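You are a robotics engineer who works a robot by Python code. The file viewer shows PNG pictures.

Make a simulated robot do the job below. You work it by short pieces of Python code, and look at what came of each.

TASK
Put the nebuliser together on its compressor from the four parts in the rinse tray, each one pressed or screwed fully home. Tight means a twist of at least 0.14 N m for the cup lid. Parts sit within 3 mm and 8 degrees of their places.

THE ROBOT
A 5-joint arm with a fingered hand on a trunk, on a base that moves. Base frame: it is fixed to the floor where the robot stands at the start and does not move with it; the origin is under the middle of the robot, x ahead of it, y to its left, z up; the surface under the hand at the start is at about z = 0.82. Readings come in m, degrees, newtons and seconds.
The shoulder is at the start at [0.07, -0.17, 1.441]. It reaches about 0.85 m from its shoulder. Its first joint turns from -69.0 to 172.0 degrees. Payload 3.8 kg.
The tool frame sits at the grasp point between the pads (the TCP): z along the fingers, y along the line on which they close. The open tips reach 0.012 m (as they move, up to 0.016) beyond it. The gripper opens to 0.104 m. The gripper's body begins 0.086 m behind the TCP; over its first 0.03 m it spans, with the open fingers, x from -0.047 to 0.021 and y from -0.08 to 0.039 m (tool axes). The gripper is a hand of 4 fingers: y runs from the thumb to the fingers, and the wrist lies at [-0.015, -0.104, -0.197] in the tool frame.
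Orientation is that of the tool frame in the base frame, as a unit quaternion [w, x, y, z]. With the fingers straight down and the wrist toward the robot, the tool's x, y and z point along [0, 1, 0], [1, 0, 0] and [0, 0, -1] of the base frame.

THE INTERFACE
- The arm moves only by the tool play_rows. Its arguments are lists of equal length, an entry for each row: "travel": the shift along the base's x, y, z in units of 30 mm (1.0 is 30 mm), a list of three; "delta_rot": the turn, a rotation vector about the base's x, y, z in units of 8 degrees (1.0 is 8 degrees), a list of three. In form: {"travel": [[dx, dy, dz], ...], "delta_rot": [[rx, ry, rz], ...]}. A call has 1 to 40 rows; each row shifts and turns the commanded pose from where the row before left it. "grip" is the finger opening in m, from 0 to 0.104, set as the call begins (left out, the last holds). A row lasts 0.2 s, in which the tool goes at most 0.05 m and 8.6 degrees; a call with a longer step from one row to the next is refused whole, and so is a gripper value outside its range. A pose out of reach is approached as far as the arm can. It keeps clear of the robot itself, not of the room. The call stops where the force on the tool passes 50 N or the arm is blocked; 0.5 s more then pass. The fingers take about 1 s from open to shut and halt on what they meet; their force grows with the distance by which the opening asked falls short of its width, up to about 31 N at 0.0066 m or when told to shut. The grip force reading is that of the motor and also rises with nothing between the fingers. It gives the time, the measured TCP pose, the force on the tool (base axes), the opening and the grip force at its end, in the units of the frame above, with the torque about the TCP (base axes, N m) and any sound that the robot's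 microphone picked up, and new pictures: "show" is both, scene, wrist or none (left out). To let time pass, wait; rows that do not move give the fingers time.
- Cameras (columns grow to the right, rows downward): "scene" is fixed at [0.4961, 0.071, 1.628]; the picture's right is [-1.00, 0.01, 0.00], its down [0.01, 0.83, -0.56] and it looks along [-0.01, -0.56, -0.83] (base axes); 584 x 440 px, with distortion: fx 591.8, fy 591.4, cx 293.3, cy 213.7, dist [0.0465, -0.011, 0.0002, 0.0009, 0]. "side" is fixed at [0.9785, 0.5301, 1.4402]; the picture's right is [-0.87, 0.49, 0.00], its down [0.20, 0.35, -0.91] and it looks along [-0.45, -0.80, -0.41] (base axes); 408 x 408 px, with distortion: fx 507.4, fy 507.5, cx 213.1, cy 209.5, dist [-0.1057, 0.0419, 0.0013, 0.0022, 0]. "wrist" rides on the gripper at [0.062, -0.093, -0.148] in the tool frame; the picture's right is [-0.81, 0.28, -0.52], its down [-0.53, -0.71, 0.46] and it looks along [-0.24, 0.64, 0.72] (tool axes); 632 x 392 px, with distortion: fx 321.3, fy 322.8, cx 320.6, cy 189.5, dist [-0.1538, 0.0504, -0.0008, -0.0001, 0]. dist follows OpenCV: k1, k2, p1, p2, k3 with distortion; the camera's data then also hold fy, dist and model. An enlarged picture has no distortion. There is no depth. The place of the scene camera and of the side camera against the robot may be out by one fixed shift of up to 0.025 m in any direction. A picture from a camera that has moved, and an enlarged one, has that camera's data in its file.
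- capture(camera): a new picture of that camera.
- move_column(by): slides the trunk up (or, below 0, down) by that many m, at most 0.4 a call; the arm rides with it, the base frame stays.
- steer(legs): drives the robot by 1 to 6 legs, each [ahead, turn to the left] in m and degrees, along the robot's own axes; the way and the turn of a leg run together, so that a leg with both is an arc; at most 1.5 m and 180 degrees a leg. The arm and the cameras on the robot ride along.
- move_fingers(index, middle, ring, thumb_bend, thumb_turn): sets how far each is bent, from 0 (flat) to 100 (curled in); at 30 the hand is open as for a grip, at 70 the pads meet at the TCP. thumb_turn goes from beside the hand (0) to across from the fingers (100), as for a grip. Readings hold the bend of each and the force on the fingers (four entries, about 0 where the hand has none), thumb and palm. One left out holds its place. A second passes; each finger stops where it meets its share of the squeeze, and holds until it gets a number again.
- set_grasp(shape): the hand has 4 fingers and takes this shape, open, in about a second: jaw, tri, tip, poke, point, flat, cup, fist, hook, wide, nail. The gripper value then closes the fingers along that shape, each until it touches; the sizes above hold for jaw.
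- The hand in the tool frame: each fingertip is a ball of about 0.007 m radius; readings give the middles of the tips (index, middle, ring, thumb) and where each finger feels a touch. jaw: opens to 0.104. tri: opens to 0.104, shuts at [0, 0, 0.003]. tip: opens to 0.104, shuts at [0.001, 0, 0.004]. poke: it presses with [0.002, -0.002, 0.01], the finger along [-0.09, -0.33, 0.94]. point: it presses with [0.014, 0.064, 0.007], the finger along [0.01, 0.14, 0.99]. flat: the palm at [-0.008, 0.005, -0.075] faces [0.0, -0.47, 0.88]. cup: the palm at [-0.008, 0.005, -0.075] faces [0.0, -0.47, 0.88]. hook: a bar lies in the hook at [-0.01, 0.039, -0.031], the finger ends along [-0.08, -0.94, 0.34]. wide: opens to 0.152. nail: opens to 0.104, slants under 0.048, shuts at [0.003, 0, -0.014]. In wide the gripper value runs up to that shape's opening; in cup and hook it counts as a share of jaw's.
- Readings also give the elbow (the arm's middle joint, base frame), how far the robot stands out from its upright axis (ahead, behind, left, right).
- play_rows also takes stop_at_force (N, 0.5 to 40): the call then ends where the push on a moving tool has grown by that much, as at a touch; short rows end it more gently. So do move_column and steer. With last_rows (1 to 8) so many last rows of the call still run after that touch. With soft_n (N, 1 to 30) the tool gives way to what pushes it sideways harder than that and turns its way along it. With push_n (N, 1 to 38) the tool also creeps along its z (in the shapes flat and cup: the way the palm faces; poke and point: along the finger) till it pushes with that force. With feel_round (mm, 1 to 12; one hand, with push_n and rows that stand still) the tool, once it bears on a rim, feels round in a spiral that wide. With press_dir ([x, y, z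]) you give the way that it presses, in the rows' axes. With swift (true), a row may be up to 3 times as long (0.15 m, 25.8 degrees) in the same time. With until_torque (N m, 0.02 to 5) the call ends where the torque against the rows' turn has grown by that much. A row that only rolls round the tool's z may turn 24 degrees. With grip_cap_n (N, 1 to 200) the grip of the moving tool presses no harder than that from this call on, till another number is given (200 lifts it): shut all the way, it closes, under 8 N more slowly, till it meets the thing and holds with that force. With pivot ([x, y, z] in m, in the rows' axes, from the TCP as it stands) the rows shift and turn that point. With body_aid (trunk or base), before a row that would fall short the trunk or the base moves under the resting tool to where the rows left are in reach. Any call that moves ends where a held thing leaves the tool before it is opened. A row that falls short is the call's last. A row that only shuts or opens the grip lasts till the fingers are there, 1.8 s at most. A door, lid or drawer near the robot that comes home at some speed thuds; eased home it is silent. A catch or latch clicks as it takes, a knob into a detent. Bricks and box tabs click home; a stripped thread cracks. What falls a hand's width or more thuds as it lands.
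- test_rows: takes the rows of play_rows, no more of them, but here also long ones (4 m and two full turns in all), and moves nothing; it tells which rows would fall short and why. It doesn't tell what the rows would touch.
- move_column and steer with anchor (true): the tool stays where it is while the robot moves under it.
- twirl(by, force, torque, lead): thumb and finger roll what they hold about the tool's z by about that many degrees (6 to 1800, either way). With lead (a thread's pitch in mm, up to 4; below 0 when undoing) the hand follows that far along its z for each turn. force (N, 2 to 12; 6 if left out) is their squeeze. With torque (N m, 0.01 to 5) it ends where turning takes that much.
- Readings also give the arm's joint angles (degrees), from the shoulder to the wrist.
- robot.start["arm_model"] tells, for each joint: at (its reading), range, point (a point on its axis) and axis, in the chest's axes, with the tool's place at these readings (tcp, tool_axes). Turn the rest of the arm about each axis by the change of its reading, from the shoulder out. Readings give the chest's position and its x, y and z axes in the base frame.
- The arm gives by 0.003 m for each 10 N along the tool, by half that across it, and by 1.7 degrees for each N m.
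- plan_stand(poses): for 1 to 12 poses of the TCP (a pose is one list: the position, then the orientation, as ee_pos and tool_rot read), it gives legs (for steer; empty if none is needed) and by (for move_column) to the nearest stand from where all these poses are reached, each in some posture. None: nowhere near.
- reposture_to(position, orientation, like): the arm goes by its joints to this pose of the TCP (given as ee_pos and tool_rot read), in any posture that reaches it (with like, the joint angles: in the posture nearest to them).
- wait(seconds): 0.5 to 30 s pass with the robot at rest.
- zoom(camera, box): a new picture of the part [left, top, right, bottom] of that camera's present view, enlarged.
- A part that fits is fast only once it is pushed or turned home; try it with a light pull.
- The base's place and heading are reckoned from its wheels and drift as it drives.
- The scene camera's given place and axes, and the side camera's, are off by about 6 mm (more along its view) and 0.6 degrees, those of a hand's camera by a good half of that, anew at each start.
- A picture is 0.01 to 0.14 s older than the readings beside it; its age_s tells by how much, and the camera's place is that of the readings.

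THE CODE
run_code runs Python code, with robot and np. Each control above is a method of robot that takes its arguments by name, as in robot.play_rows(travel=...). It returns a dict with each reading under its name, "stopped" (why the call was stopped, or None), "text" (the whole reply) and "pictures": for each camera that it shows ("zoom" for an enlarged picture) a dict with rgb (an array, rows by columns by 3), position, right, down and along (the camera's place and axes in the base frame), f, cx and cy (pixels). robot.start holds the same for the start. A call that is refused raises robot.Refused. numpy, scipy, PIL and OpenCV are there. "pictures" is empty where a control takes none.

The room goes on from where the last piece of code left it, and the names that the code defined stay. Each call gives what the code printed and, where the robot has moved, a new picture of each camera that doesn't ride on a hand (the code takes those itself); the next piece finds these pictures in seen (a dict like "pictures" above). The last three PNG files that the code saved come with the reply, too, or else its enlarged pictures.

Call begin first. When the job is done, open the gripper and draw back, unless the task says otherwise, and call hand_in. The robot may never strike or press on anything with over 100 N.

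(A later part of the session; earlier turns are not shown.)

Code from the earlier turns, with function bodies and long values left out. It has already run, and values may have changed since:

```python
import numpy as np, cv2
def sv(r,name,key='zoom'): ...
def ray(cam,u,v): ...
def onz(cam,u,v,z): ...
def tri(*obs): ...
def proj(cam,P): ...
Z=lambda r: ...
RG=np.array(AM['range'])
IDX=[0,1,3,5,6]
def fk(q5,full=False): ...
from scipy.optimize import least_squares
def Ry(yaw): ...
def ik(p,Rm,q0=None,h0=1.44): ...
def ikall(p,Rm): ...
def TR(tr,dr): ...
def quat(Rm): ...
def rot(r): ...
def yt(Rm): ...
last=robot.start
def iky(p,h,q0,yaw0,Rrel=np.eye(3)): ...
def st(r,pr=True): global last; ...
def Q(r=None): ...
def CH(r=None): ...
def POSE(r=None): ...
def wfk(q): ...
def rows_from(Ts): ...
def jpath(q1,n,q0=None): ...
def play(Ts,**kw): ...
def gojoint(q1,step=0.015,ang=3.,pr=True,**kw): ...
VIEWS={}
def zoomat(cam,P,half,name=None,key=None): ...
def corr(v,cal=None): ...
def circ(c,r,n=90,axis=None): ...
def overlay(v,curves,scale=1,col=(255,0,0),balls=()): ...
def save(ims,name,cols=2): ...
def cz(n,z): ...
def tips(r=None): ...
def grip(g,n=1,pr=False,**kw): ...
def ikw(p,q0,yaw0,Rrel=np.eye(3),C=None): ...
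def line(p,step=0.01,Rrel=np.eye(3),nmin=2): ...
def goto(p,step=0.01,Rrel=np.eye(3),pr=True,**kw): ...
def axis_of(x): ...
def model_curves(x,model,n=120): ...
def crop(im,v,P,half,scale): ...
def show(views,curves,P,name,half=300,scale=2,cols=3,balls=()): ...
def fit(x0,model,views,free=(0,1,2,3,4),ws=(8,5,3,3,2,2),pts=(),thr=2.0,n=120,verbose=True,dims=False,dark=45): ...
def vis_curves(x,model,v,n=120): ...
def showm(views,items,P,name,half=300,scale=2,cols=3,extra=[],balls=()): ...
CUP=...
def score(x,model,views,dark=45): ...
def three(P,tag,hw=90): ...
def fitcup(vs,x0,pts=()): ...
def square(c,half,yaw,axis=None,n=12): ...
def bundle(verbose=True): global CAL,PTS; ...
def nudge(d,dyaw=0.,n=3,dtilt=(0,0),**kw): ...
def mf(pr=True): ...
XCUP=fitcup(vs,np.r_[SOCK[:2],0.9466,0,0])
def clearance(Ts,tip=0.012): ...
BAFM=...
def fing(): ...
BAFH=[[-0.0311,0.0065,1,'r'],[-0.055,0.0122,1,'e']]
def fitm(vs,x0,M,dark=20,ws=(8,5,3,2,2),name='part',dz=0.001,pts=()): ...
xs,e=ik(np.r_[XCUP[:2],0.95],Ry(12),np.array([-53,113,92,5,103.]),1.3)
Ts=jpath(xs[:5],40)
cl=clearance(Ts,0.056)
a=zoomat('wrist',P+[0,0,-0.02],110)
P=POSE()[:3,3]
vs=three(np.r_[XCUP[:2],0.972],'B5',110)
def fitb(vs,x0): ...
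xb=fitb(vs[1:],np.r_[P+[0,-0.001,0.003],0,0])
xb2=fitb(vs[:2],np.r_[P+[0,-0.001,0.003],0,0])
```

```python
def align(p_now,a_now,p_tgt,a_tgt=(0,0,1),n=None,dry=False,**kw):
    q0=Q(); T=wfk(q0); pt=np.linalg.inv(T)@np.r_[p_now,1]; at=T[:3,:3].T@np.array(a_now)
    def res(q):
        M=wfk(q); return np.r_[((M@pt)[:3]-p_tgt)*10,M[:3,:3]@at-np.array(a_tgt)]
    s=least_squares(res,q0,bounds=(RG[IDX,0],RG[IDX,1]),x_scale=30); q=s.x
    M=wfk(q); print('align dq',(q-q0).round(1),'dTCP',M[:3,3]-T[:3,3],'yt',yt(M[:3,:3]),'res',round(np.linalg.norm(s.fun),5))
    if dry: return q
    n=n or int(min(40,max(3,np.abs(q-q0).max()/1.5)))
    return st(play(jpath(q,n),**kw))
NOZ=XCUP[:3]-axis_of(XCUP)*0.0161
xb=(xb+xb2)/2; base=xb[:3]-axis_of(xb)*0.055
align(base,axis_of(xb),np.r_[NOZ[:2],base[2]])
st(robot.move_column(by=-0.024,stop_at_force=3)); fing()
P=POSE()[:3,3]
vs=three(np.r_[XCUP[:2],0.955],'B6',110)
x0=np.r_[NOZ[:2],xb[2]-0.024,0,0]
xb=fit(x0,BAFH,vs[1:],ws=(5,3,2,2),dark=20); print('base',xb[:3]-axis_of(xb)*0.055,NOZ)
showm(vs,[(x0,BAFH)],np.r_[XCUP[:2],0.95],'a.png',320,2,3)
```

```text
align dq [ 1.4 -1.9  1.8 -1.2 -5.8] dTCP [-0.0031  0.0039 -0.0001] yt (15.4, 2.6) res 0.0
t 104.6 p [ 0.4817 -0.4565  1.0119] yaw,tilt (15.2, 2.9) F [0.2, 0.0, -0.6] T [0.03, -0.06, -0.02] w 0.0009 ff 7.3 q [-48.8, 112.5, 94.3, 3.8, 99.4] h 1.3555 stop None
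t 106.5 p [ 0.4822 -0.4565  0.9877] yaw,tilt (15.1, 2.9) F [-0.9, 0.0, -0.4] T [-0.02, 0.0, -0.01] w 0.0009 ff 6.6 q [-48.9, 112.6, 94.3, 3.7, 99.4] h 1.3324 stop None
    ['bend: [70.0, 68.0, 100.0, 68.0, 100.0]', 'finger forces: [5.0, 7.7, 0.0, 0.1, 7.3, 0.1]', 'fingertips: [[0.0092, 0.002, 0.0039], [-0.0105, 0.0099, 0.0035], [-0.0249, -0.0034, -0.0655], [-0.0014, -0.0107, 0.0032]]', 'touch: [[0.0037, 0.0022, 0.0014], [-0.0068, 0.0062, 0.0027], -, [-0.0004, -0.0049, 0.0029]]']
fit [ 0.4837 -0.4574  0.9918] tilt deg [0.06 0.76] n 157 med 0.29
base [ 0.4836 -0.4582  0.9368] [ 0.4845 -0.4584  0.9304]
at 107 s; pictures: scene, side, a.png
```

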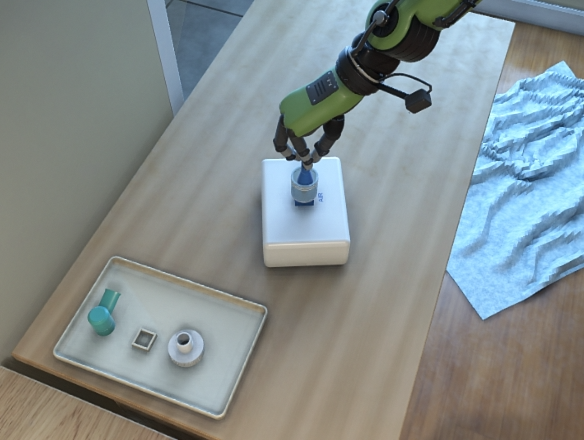

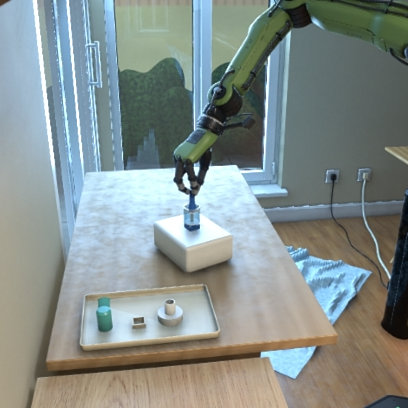

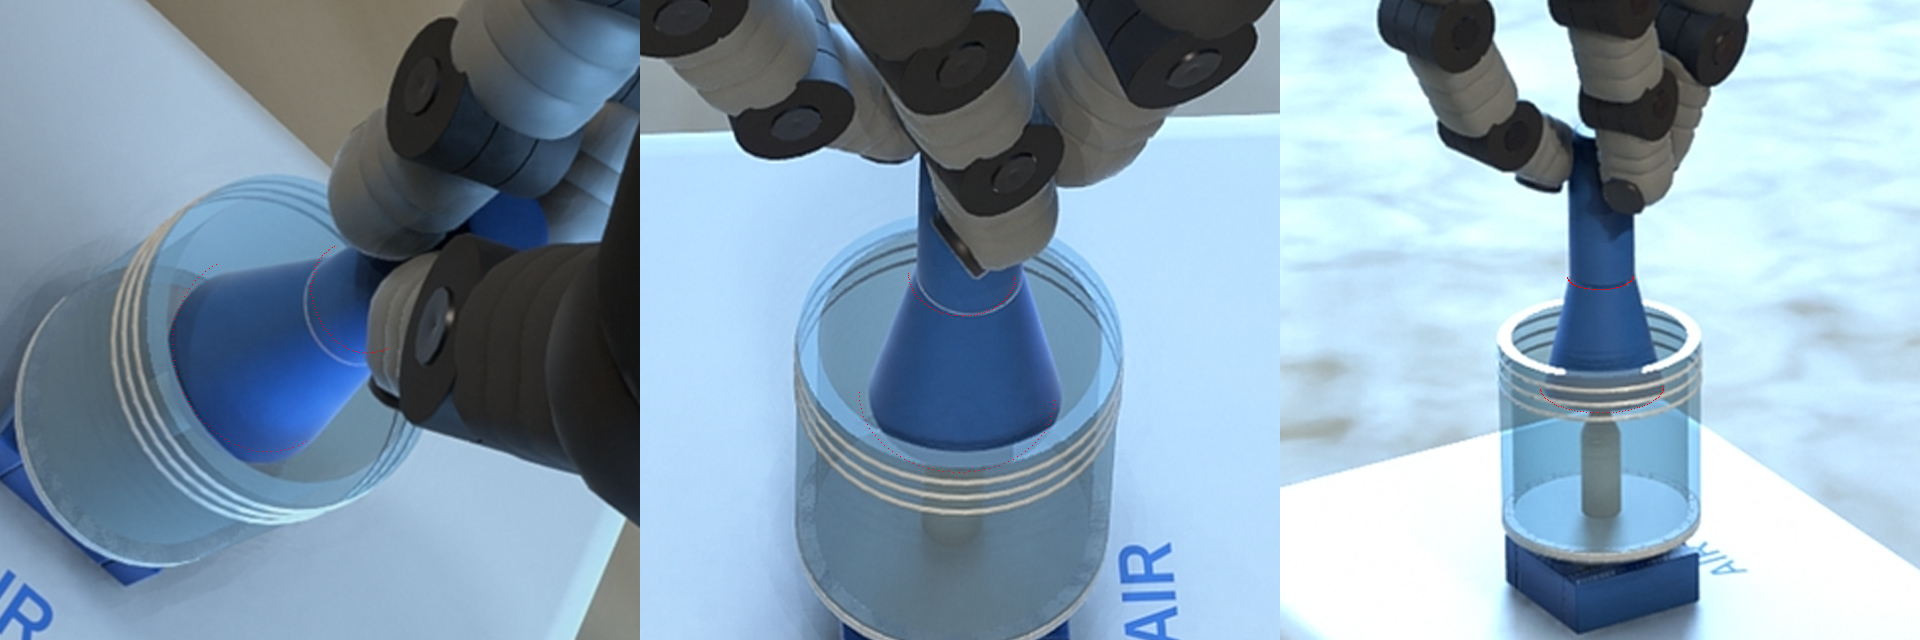

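```python
base=xb[:3]-axis_of(xb)*0.055
align(base,[0,0,1],base+[0.0008,-0.0005,0]); mf()
st(robot.move_column(by=-0.024,stop_at_force=3)); mf(); fing()
vs=three(np.r_[XCUP[:2],0.94],'B7',110)
showm(vs,[],np.r_[XCUP[:2],0.94],'a.png',320,2,3)
```

```text
align dq [-0.1  0.2  0.1 -0.6  0.8] dTCP [ 0.0008 -0.0005  0.    ] yt (14.4, 3.0) res 0.0
t 107.3 p [ 0.4835 -0.4561  0.9888] yaw,tilt (14.7, 2.9) F [-0.2, 0.4, -0.4] T [0.0, -0.01, -0.04] w 0.0016 ff 6.8 q [-48.9, 112.8, 94.4, 3.4, 100.0] h 1.3302 stop None
   meanF [0.08, -0.01, -0.2] T [0.01, 0.0, -0.01] p [ 0.4821 -0.4559  0.9868] yt (14.8, 2.9) h 1.3302 w 0.0016
t 109.9 p [ 0.4822 -0.4573  0.964 ] yaw,tilt (14.7, 2.8) F [-1.1, 0.4, -0.6] T [0.01, -0.01, 0.02] w 0.0016 ff 6.6 q [-48.9, 112.7, 94.3, 3.5, 99.9] h 1.3075 stop None
   meanF [0.0, 0.05, 0.02] T [0.02, 0.03, 0.0] p [ 0.4824 -0.4574  0.9643] yt (14.7, 2.9) h 1.3077 w 0.0016
    ['bend: [70.0, 68.0, 100.0, 68.0, 100.0]', 'finger forces: [8.5, 9.3, 0.0, 0.0, 7.2, 0.1]', 'fingertips: [[0.0075, 0.0031, 0.0044], [-0.0105, 0.0099, 0.0035], [-0.0249, -0.0034, -0.0655], [-0.0008, -0.0094, 0.0021]]', 'touch: [[0.0037, 0.0026, 0.0021], [-0.0069, 0.0062, 0.0041], -, [-0.0008, -0.0043, 0.0024]]']
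at 110 s; pictures: scene, side, a.png
```

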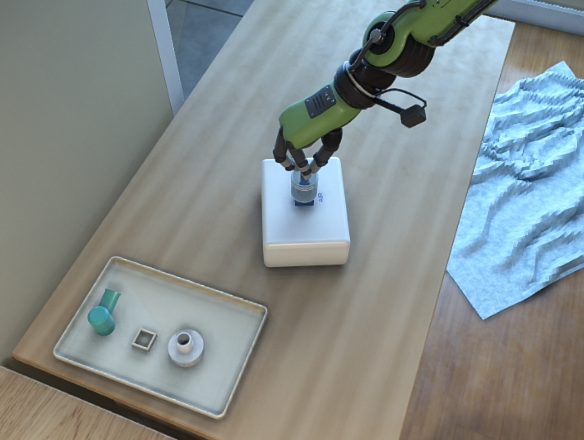

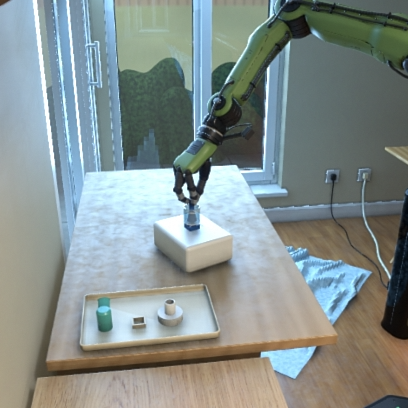

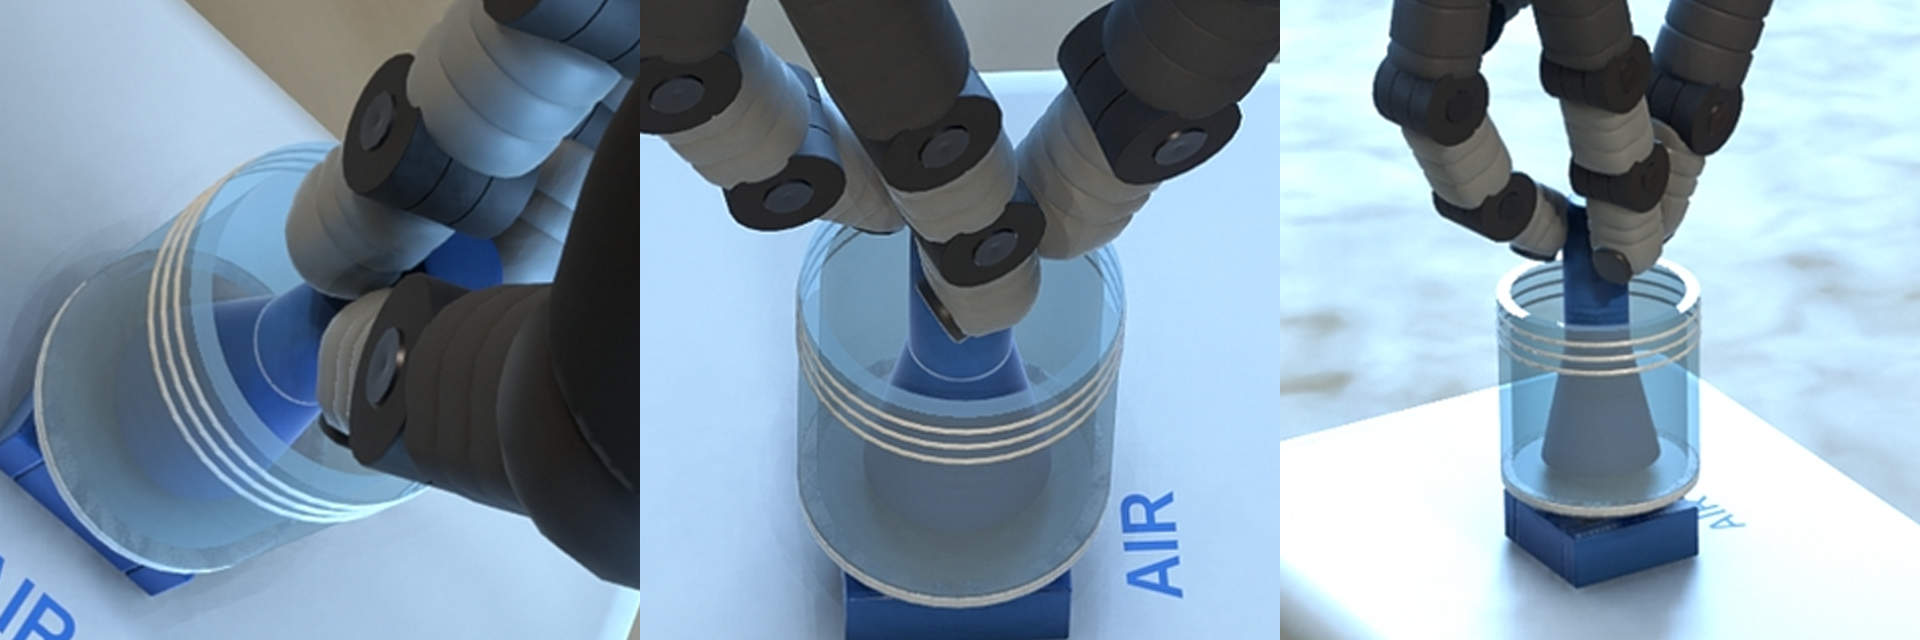

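```python
st(robot.move_column(by=-0.007,stop_at_force=8)); mf(); fing()
vs=three(np.r_[XCUP[:2],0.94],'B8',110)
xH=np.r_[NOZ[:2],0.9466-0.0375+0.055,0,0]
showm(vs,[(xH,BAFH)],np.r_[XCUP[:2],0.94],'a.png',320,2,3)
```

```text
t 111.7 p [ 0.4839 -0.456   0.9618] yaw,tilt (14.6, 2.9) F [-1.0, 0.4, 3.2] T [0.01, 0.01, -0.02] w 0.0016 ff 9.4 q [-48.9, 113.1, 94.1, 3.6, 100.3] h 1.3028 stop the force on the tool changed by as much as was asked; the commanded pose is now the measured one
   meanF [-0.4, -0.04, 3.44] T [-0.01, 0.01, 0.0] p [ 0.4837 -0.4559  0.9617] yt (14.5, 3.1) h 1.3027 w 0.0016
    ['bend: [70.0, 68.0, 100.0, 68.0, 100.0]', 'finger forces: [10.3, 13.0, 0.1, 0.1, 10.0, 0.0]', 'fingertips: [[0.0076, 0.0008, 0.0038], [-0.0074, 0.0098, 0.0038], [-0.0249, -0.0034, -0.0655], [-0.0024, -0.0101, 0.0016]]', 'touch: [[0.0047, 0.0016, 0.002], [-0.0059, 0.0074, 0.0043], -, [-0.0012, -0.0045, 0.0026]]']
at 112 s; pictures: scene, side, a.png
```

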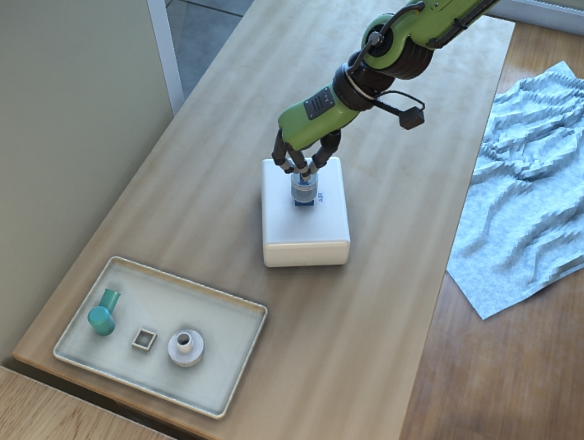

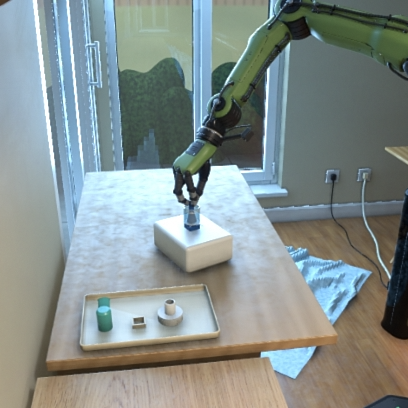

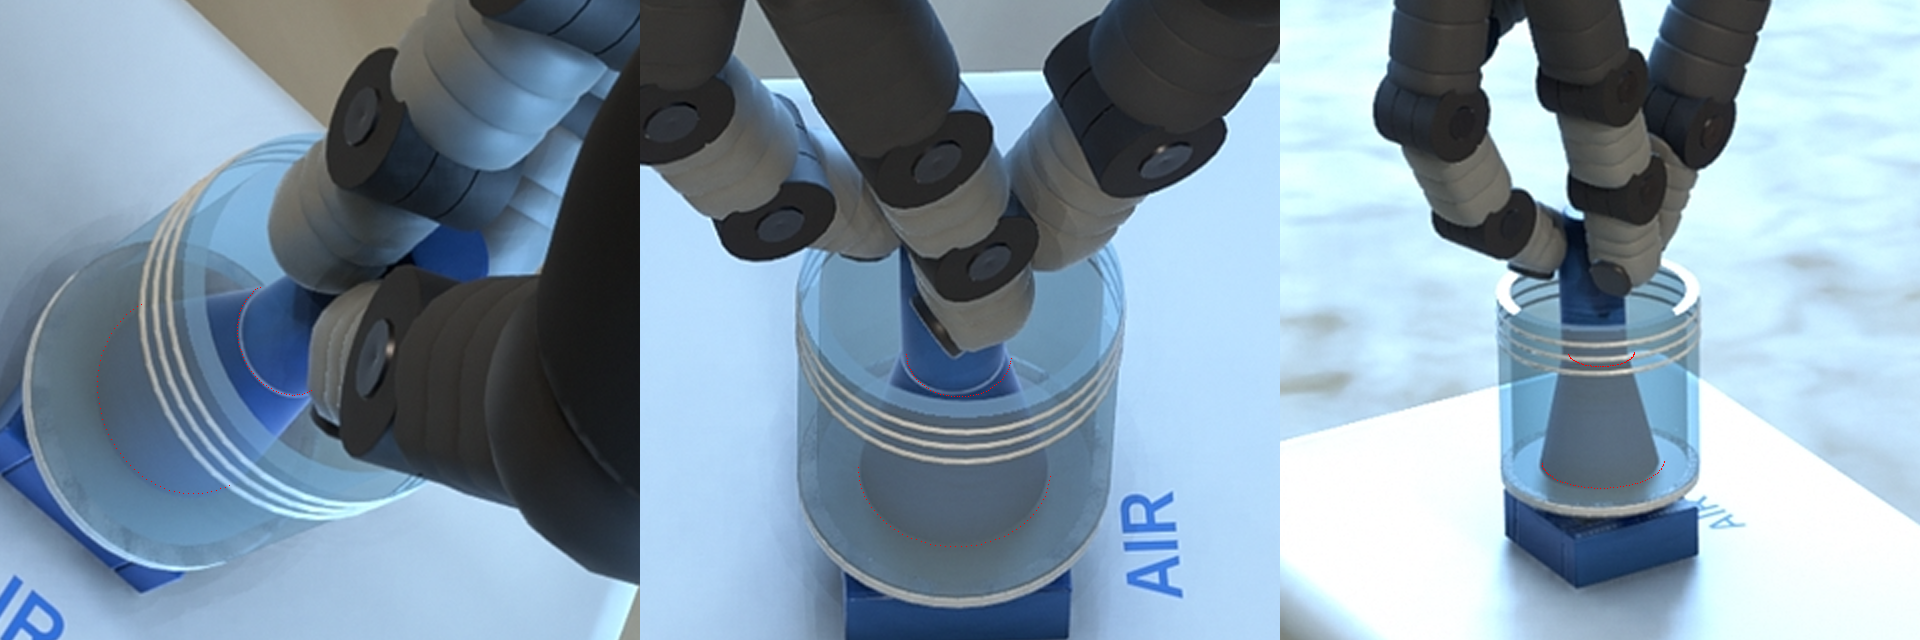

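```python
st(robot.move_column(by=-0.006,stop_at_force=10)); mf(); fing()
vs=three(np.r_[XCUP[:2],0.94],'B9',110)
showm(vs,[(xH,BAFH)],np.r_[XCUP[:2],0.94],'a.png',320,2,3)
```

```text
t 113.3 p [ 0.485  -0.4557  0.9612] yaw,tilt (14.8, 2.9) F [-4.6, -0.2, 7.3] T [-0.05, 0.06, 0.02] w 0.0016 ff 10.0 q [-48.8, 113.7, 93.8, 4.1, 100.9] h 1.2994 stop the force on the tool changed by as much as was asked; the commanded pose is now the measured one
   meanF [-4.63, -0.15, 7.19] T [-0.02, 0.08, 0.01] p [ 0.4853 -0.4557  0.9612] yt (14.8, 2.9) h 1.2995 w 0.0016
    ['bend: [70.0, 69.0, 100.0, 68.0, 100.0]', 'finger forces: [9.8, 10.2, 0.0, 0.0, 12.7, 0.0]', 'fingertips: [[0.0076, 0.0008, 0.0038], [-0.0091, 0.009, 0.0027], [-0.0249, -0.0034, -0.0655], [-0.0015, -0.0109, 0.0029]]', 'touch: [[0.0033, 0.0019, 0.0024], [-0.0059, 0.0054, 0.0026], -, [-0.0021, -0.0049, 0.0033]]']
at 114 s; pictures: scene, side, a.png
```

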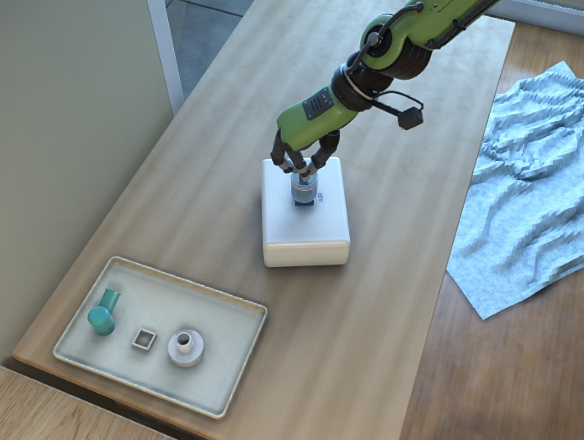

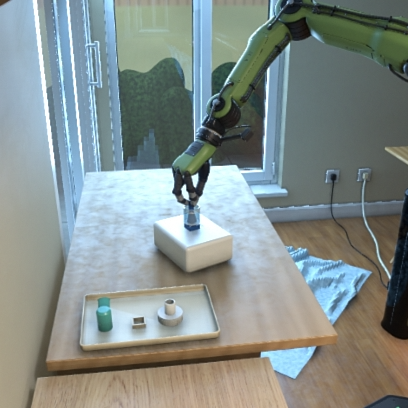

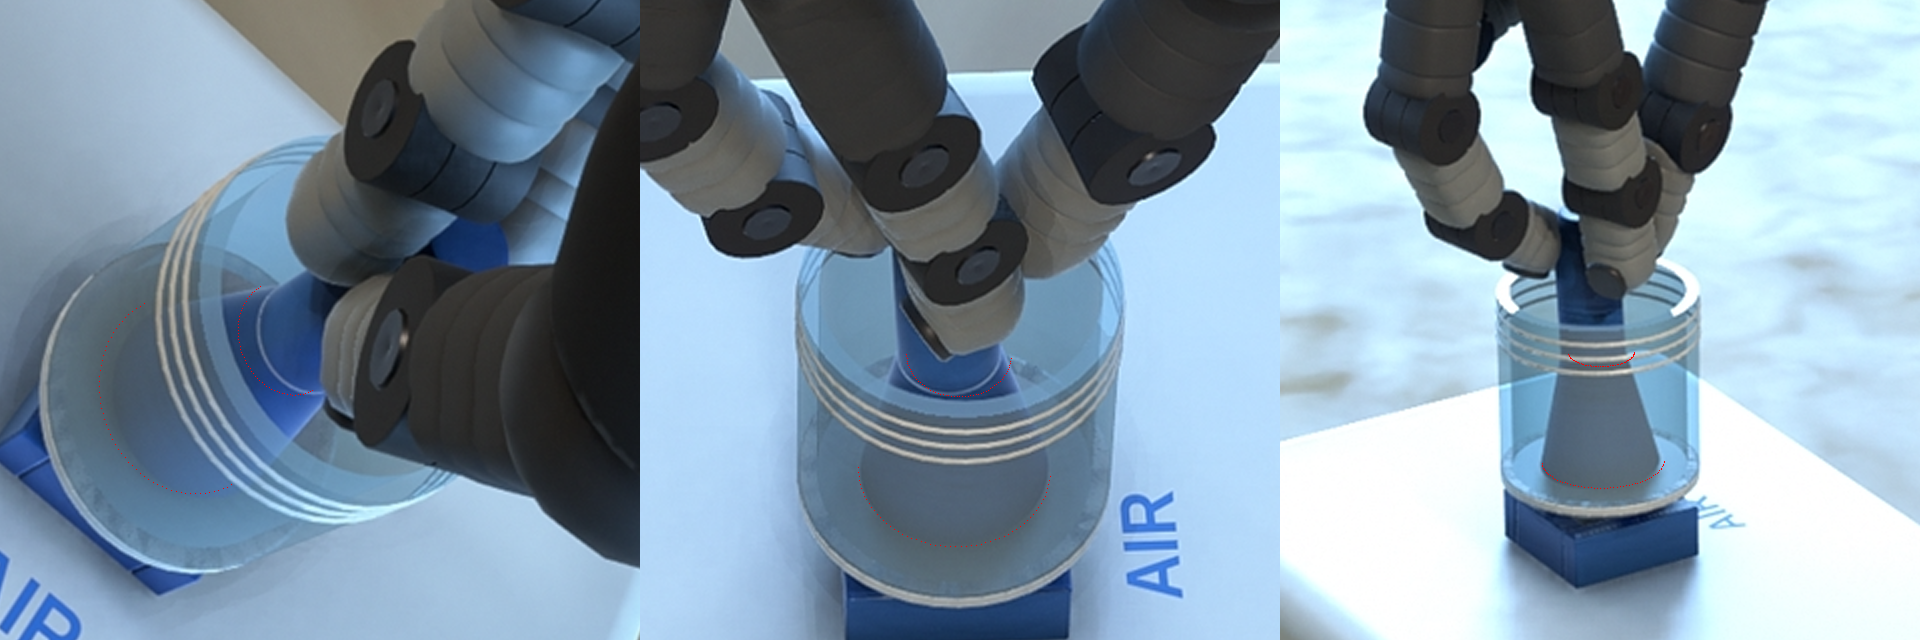

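```python
ims=[]
for k in ('dC','dB9','sC','sB9'):
    v=VIEWS[k]; cur=[]
    for z in (0.9091,):
        cur+=[circ(np.r_[NOZ[:2],z],0.004,40),circ(np.r_[NOZ[:2],z],0.0174,90),circ(np.r_[NOZ[:2],z],0.0122,60)]
    sc_=6 if k[0]=='d' else 4
    ims.append(crop(overlay(v,cur,sc_),v,np.r_[NOZ[:2],0.912],350,sc_))
save(ims,'a.png',2)
for i in range(5):
    st(robot.move_column(by=0.002,stop_at_force=6),False); F=mf()
    if F[2]<-1.5: break
vs=three(np.r_[XCUP[:2],0.94],'B10',110)
showm(vs,[(xH,BAFH)],np.r_[XCUP[:2],0.94],'b.png',320,2,3)
```

```text
meanF [-3.66, 0.05, 3.5] T [0.0, 0.05, -0.02] p [ 0.4862 -0.4566  0.9616] yt (14.8, 2.8) h 1.3003 w 0.0016
   meanF [-1.23, -0.46, 0.42] T [0.04, 0.06, -0.02] p [ 0.486  -0.4569  0.962 ] yt (14.8, 2.8) h 1.3022 w 0.0007
   meanF [-0.73, 0.31, 0.32] T [0.02, 0.05, -0.05] p [ 0.4864 -0.4565  0.9649] yt (14.8, 2.8) h 1.305 w 0.0007
   meanF [-0.83, 0.0, 0.22] T [0.01, 0.03, 0.01] p [ 0.4851 -0.4574  0.9648] yt (14.8, 2.8) h 1.3079 w 0.0007
   meanF [-0.95, 0.12, 0.01] T [0.0, 0.05, 0.01] p [ 0.4865 -0.4569  0.9684] yt (14.5, 2.9) h 1.3092 w 0.0007
at 120 s; pictures: scene, side, a.png, b.png
```

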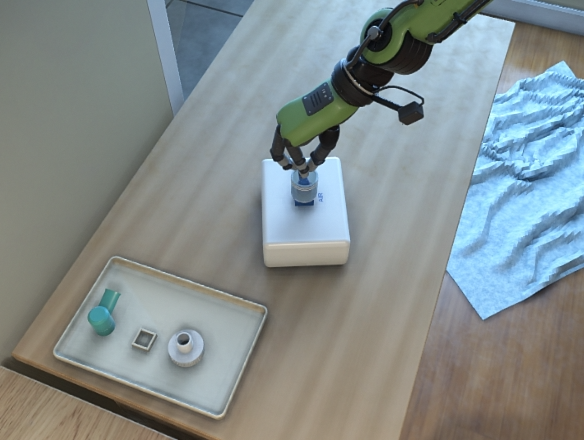

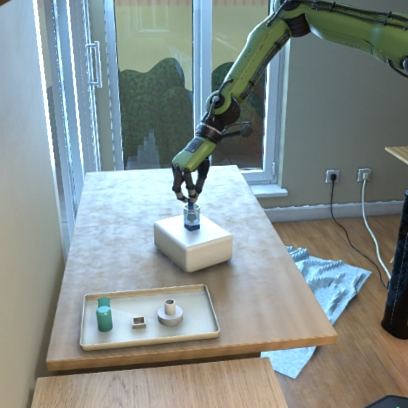

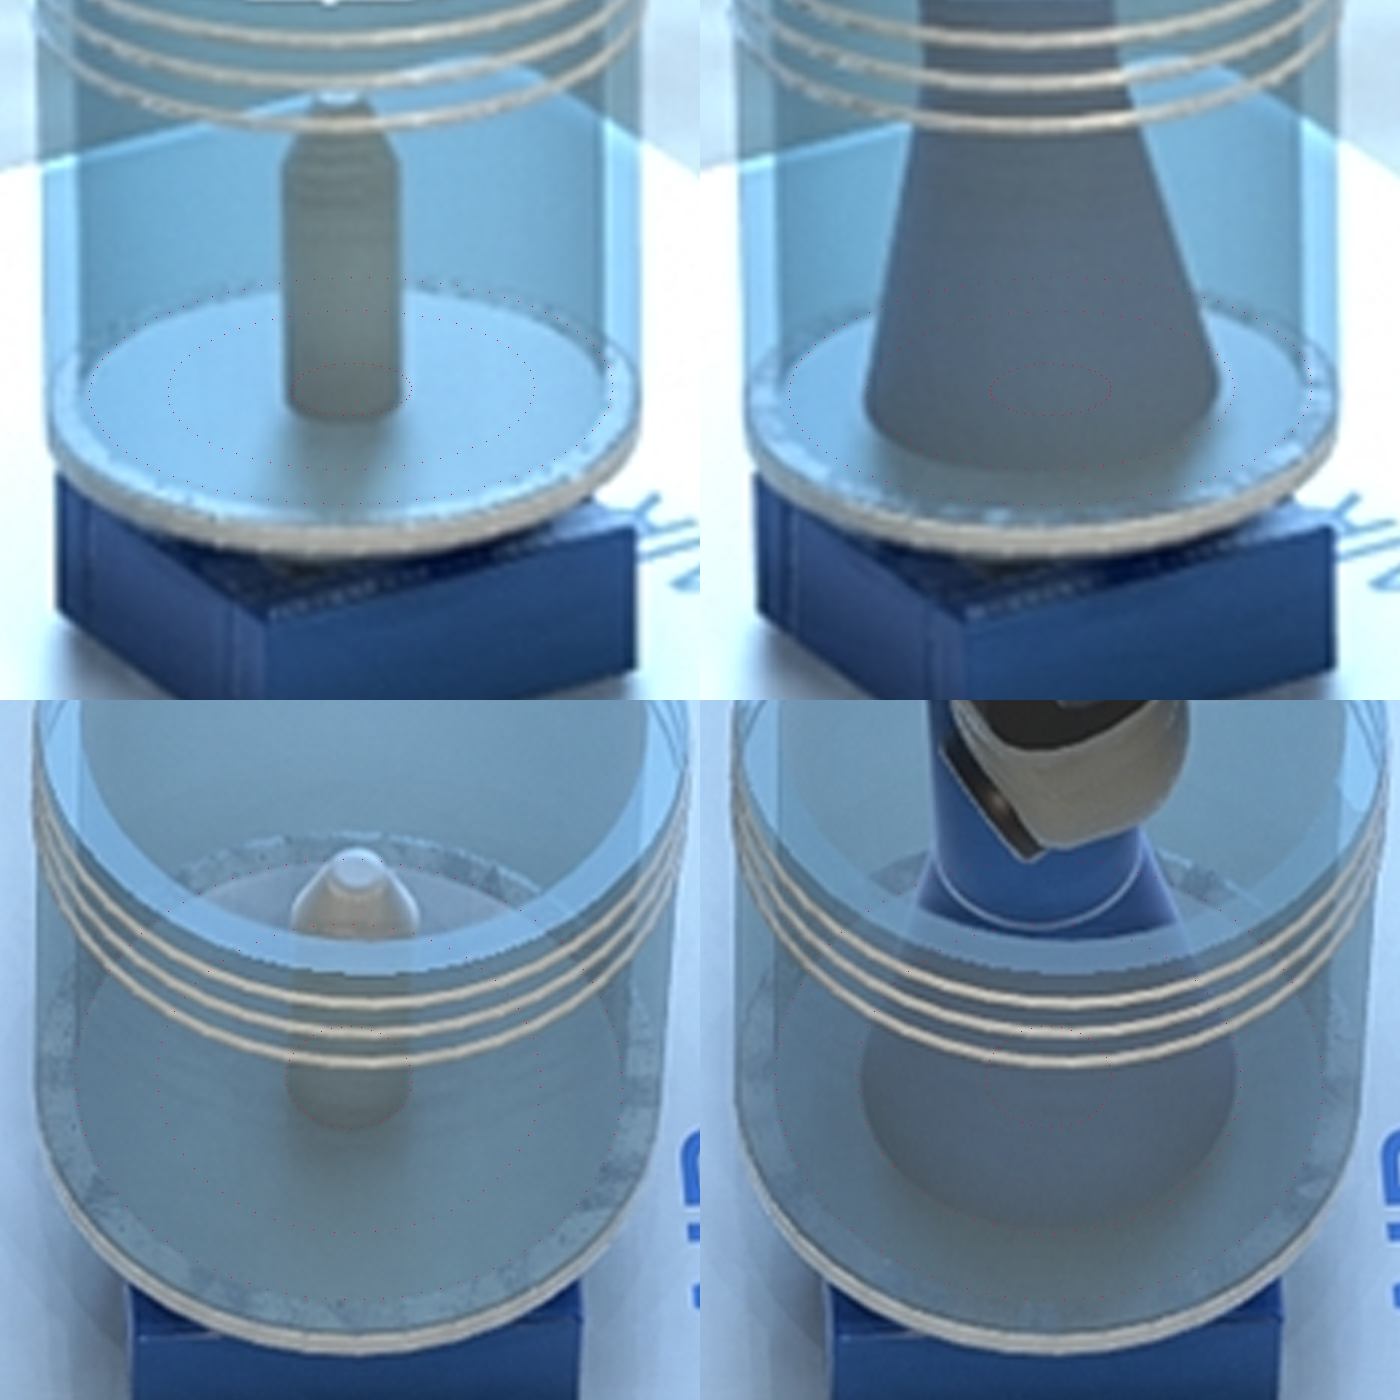

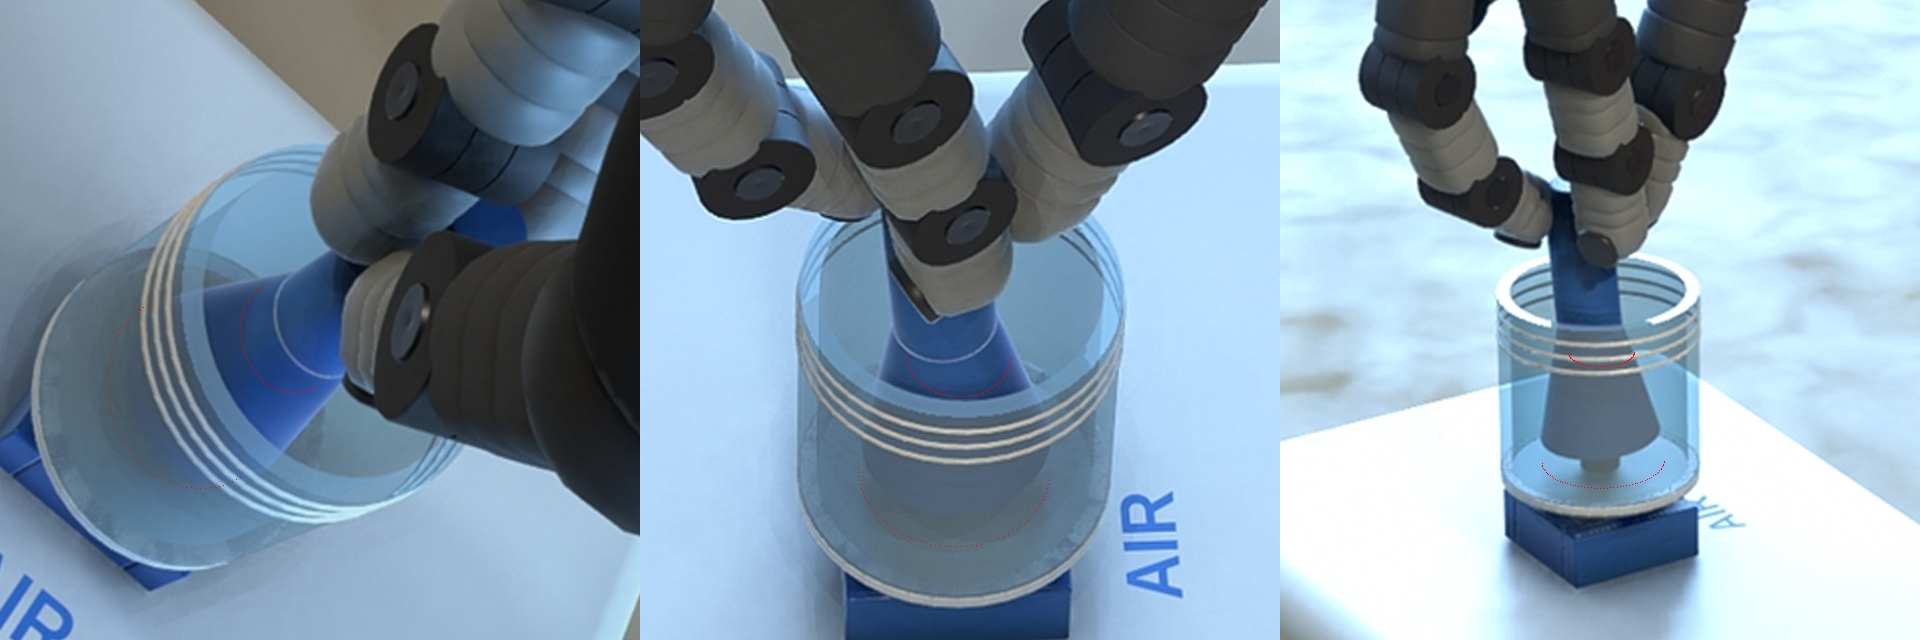

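```python
P=POSE()[:3,3]
align(P,[0,0,1],P+[-0.0035,0.0003,0]); mf()
st(robot.move_column(by=-0.010,stop_at_force=3)); mf()
grip(0.03,pr=True)
st(robot.move_column(by=0.03))
vs=three(np.r_[XCUP[:2],0.94],'B11',110)
BAFT=BAFM[:3]
xb=fit(xH,BAFT,vs[1:],ws=(5,3,2,2),dark=20,pts=())
showm(vs,[(xH,BAFM)],np.r_[XCUP[:2],0.94],'b.png',320,2,3)
```

```text
align dq [ 0.3 -0.8 -0.7  2.7 -3.1] dTCP [-0.0035  0.0003 -0.    ] yt (17.7, 2.9) res 0.0
t 120.7 p [ 0.4832 -0.4569  0.968 ] yaw,tilt (17.7, 3.2) F [0.5, 0.9, 0.1] T [-0.02, 0.05, -0.02] w 0.0006 ff 10.2 q [-48.1, 112.1, 93.3, 6.6, 97.1] h 1.3072 stop None
   meanF [0.26, -0.12, -0.26] T [-0.03, -0.01, 0.03] p [ 0.4831 -0.4569  0.968 ] yt (17.6, 3.2) h 1.3072 w 0.0006
t 122.5 p [ 0.4827 -0.4567  0.9612] yaw,tilt (17.6, 3.2) F [-0.4, 0.5, 1.4] T [0.02, 0.02, 0.02] w 0.0008 ff 6.8 q [-48.1, 112.2, 93.1, 6.8, 97.3] h 1.3001 stop the force on the tool changed by as much as was asked; the commanded pose is now the measured one
   meanF [-0.75, 0.45, 2.06] T [-0.02, 0.0, 0.0] p [ 0.4826 -0.4568  0.9612] yt (17.6, 3.2) h 1.3001 w 0.0006
t 124.5 p [ 0.4825 -0.4567  0.9598] yaw,tilt (17.6, 3.2) F [-0.6, 0.4, 0.4] T [0.01, 0.01, 0.01] w 0.0313 ff 0.0 q [-48.1, 112.1, 93.2, 6.7, 97.2] h 1.3001 stop None
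t 125.6 p [ 0.4821 -0.4571  0.9909] yaw,tilt (17.7, 3.1) F [-0.7, 0.2, 0.5] T [0.02, 0.04, 0.01] w 0.0313 ff 0.1 q [-48.2, 112.0, 93.3, 6.5, 97.1] h 1.3314 stop None
fit [ 0.484  -0.4585  0.9635] tilt deg [0.05 0.94] n 390 med 0.49
at 126 s; pictures: scene, side, b.png
```

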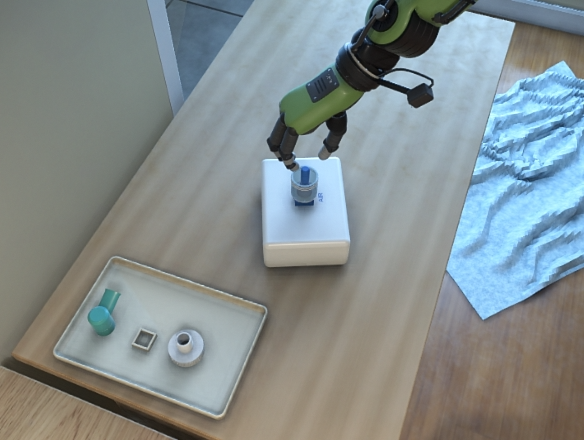

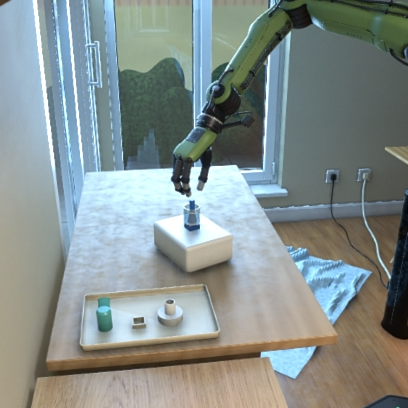

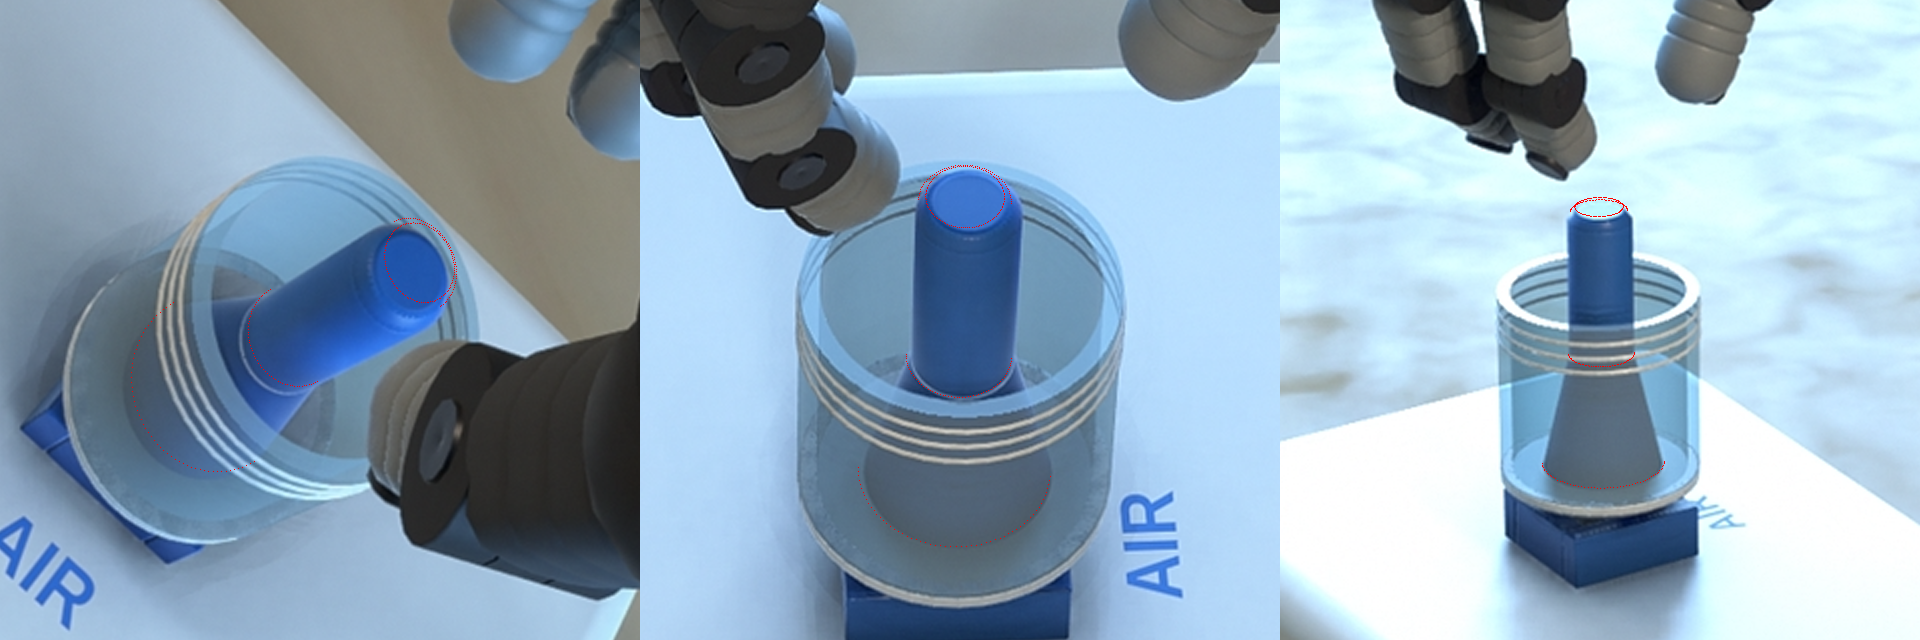

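```python
goto([xb[0],xb[1],0.992])
grip(0.0,pr=True,grip_cap_n=200); fing()
tp=tips(); print(tp[[0,1,3]],tp[[0,1,3]].mean(0))
vs=three(np.r_[XCUP[:2],0.97],'B12',110)
showm(vs,[(xb,BAFT)],np.r_[XCUP[:2],0.97],'b.png',320,2,3,extra=[np.linspace(np.r_[xb[:2],0.96],np.r_[xb[:2],1.0],21)])
```

```text
t 126.5 p [ 0.4839 -0.4585  0.9927] yaw,tilt (15.7, 0.2) F [-0.4, -1.0, -0.5] T [0.01, 0.02, 0.01] w 0.0313 ff 0.0 q [-49.7, 114.5, 91.0, 9.4, 102.2] h 1.3307 stop None
t 128.4 p [ 0.484  -0.4586  0.9923] yaw,tilt (15.7, 0.2) F [0.1, 0.1, -0.3] T [0.02, 0.01, 0.01] w 0.0 ff 30.2 q [-49.7, 114.4, 91.0, 9.4, 102.1] h 1.3307 stop None
    ['bend: [71.0, 71.0, 97.0, 70.0, 100.0]', 'finger forces: [0.1, 0.0, 0.0, 0.1, 0.1, 0.1]', 'fingertips: [[0.0089, 0.0041, 0.0039], [-0.0101, 0.0023, 0.0023], [-0.0244, -0.0068, -0.0571], [0.0005, -0.0027, 0.0022]]']
[[ 0.4855 -0.4489  0.9884]
 [ 0.4889 -0.4677  0.99  ]
 [ 0.4813 -0.4588  0.9901]] [ 0.4852 -0.4585  0.9895]
at 128 s; pictures: scene, side, b.png
```

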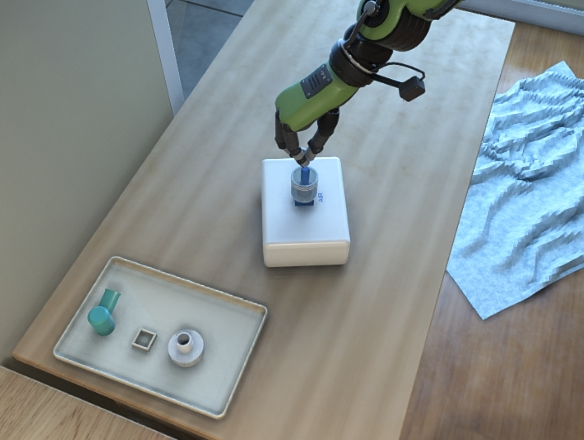

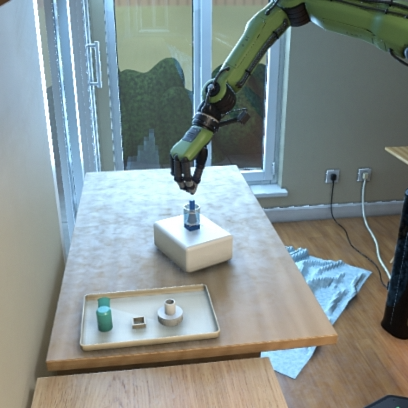

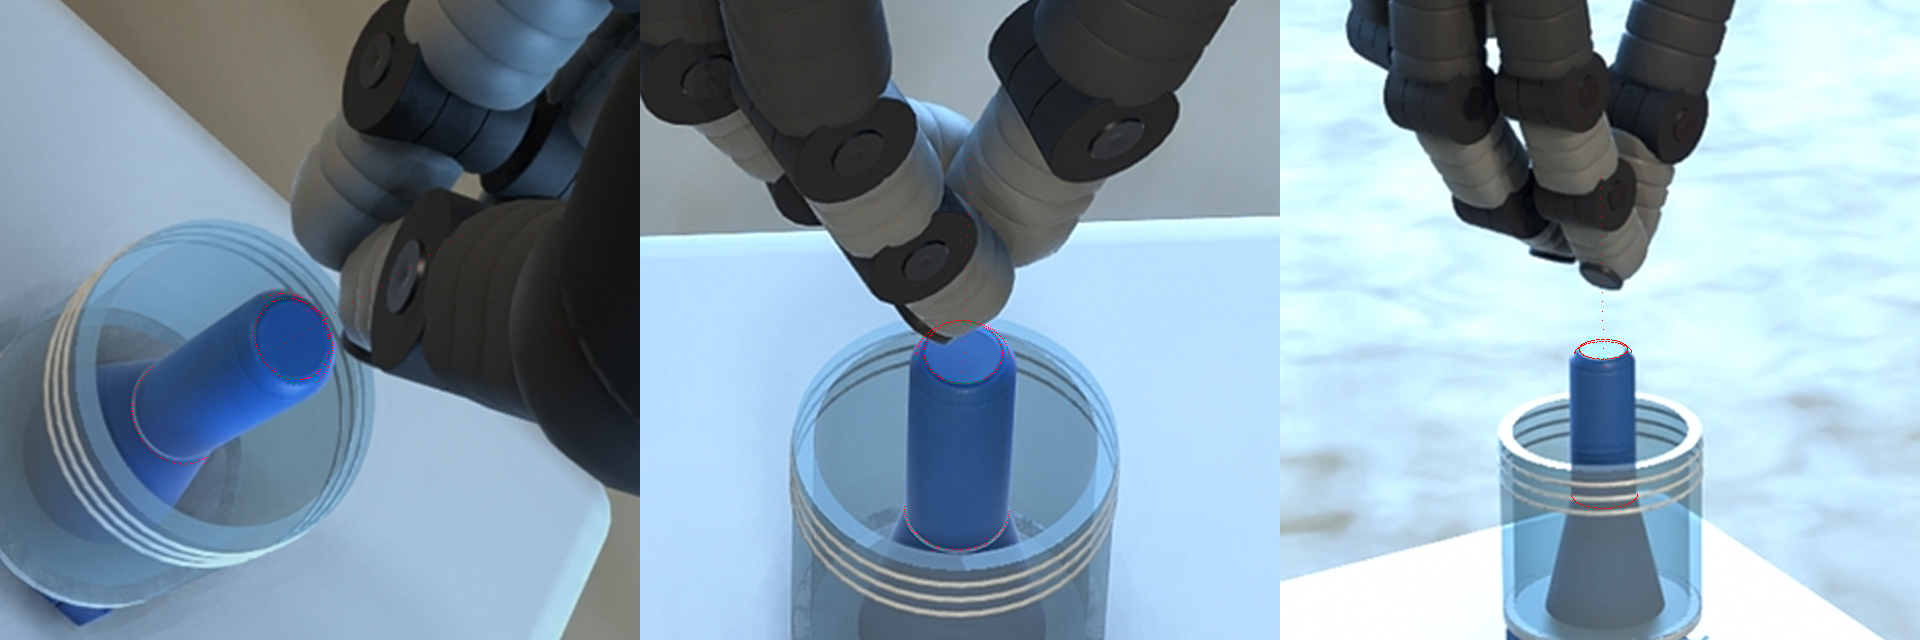

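```python
st(robot.move_column(by=-0.025,stop_at_force=3)); mf(); fing()
r=st(robot.move_column(by=-0.012,stop_at_force=20)); mf(); fing()
vs=three(np.r_[XCUP[:2],0.945],'B13',110)
showm(vs,[(xH,BAFM)],np.r_[XCUP[:2],0.945],'b.png',320,2,3)
```

```text
t 130.4 p [ 0.4848 -0.4592  0.9721] yaw,tilt (15.7, 0.1) F [-0.2, 0.2, 0.9] T [0.0, -0.02, 0.04] w 0.0 ff 30.7 q [-49.7, 114.4, 90.8, 9.7, 102.1] h 1.3112 stop the force on the tool changed by as much as was asked; the commanded pose is now the measured one
   meanF [-0.19, -0.35, 1.35] T [-0.02, -0.01, -0.01] p [ 0.4846 -0.4591  0.9721] yt (15.7, 0.1) h 1.3112 w 0.0
    ['bend: [71.0, 72.0, 100.0, 74.0, 100.0]', 'finger forces: [0.0, 0.1, 0.0, 0.1, 0.1, 0.0]', 'fingertips: [[0.0098, 0.0038, 0.0036], [-0.0083, 0.0001, 0.002], [-0.025, -0.0035, -0.0663], [0.0, 0.0034, -0.0001]]']
t 132.2 p [ 0.4896 -0.4593  0.9708] yaw,tilt (15.7, 0.1) F [-0.6, -0.5, -0.1] T [0.01, 0.03, 0.03] w 0.0 ff 31.0 q [-49.4, 115.1, 90.3, 10.2, 102.8] h 1.3049 stop the force on the tool changed by as much as was asked; the commanded pose is now the measured one
   meanF [0.11, 0.43, -0.18] T [0.04, 0.02, 0.0] p [ 0.487  -0.4598  0.9703] yt (15.8, 0.3) h 1.3049 w 0.0
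    ['bend: [72.0, 75.0, 100.0, 76.0, 100.0]', 'finger forces: [0.1, 0.0, 0.0, 0.0, 0.1, 0.1]', 'fingertips: [[0.0089, 0.0001, 0.0012], [-0.0098, -0.0064, -0.0022], [-0.025, -0.0035, -0.0663], [0.0006, 0.0079, -0.002]]']
at 133 s; pictures: scene, side, b.png
```

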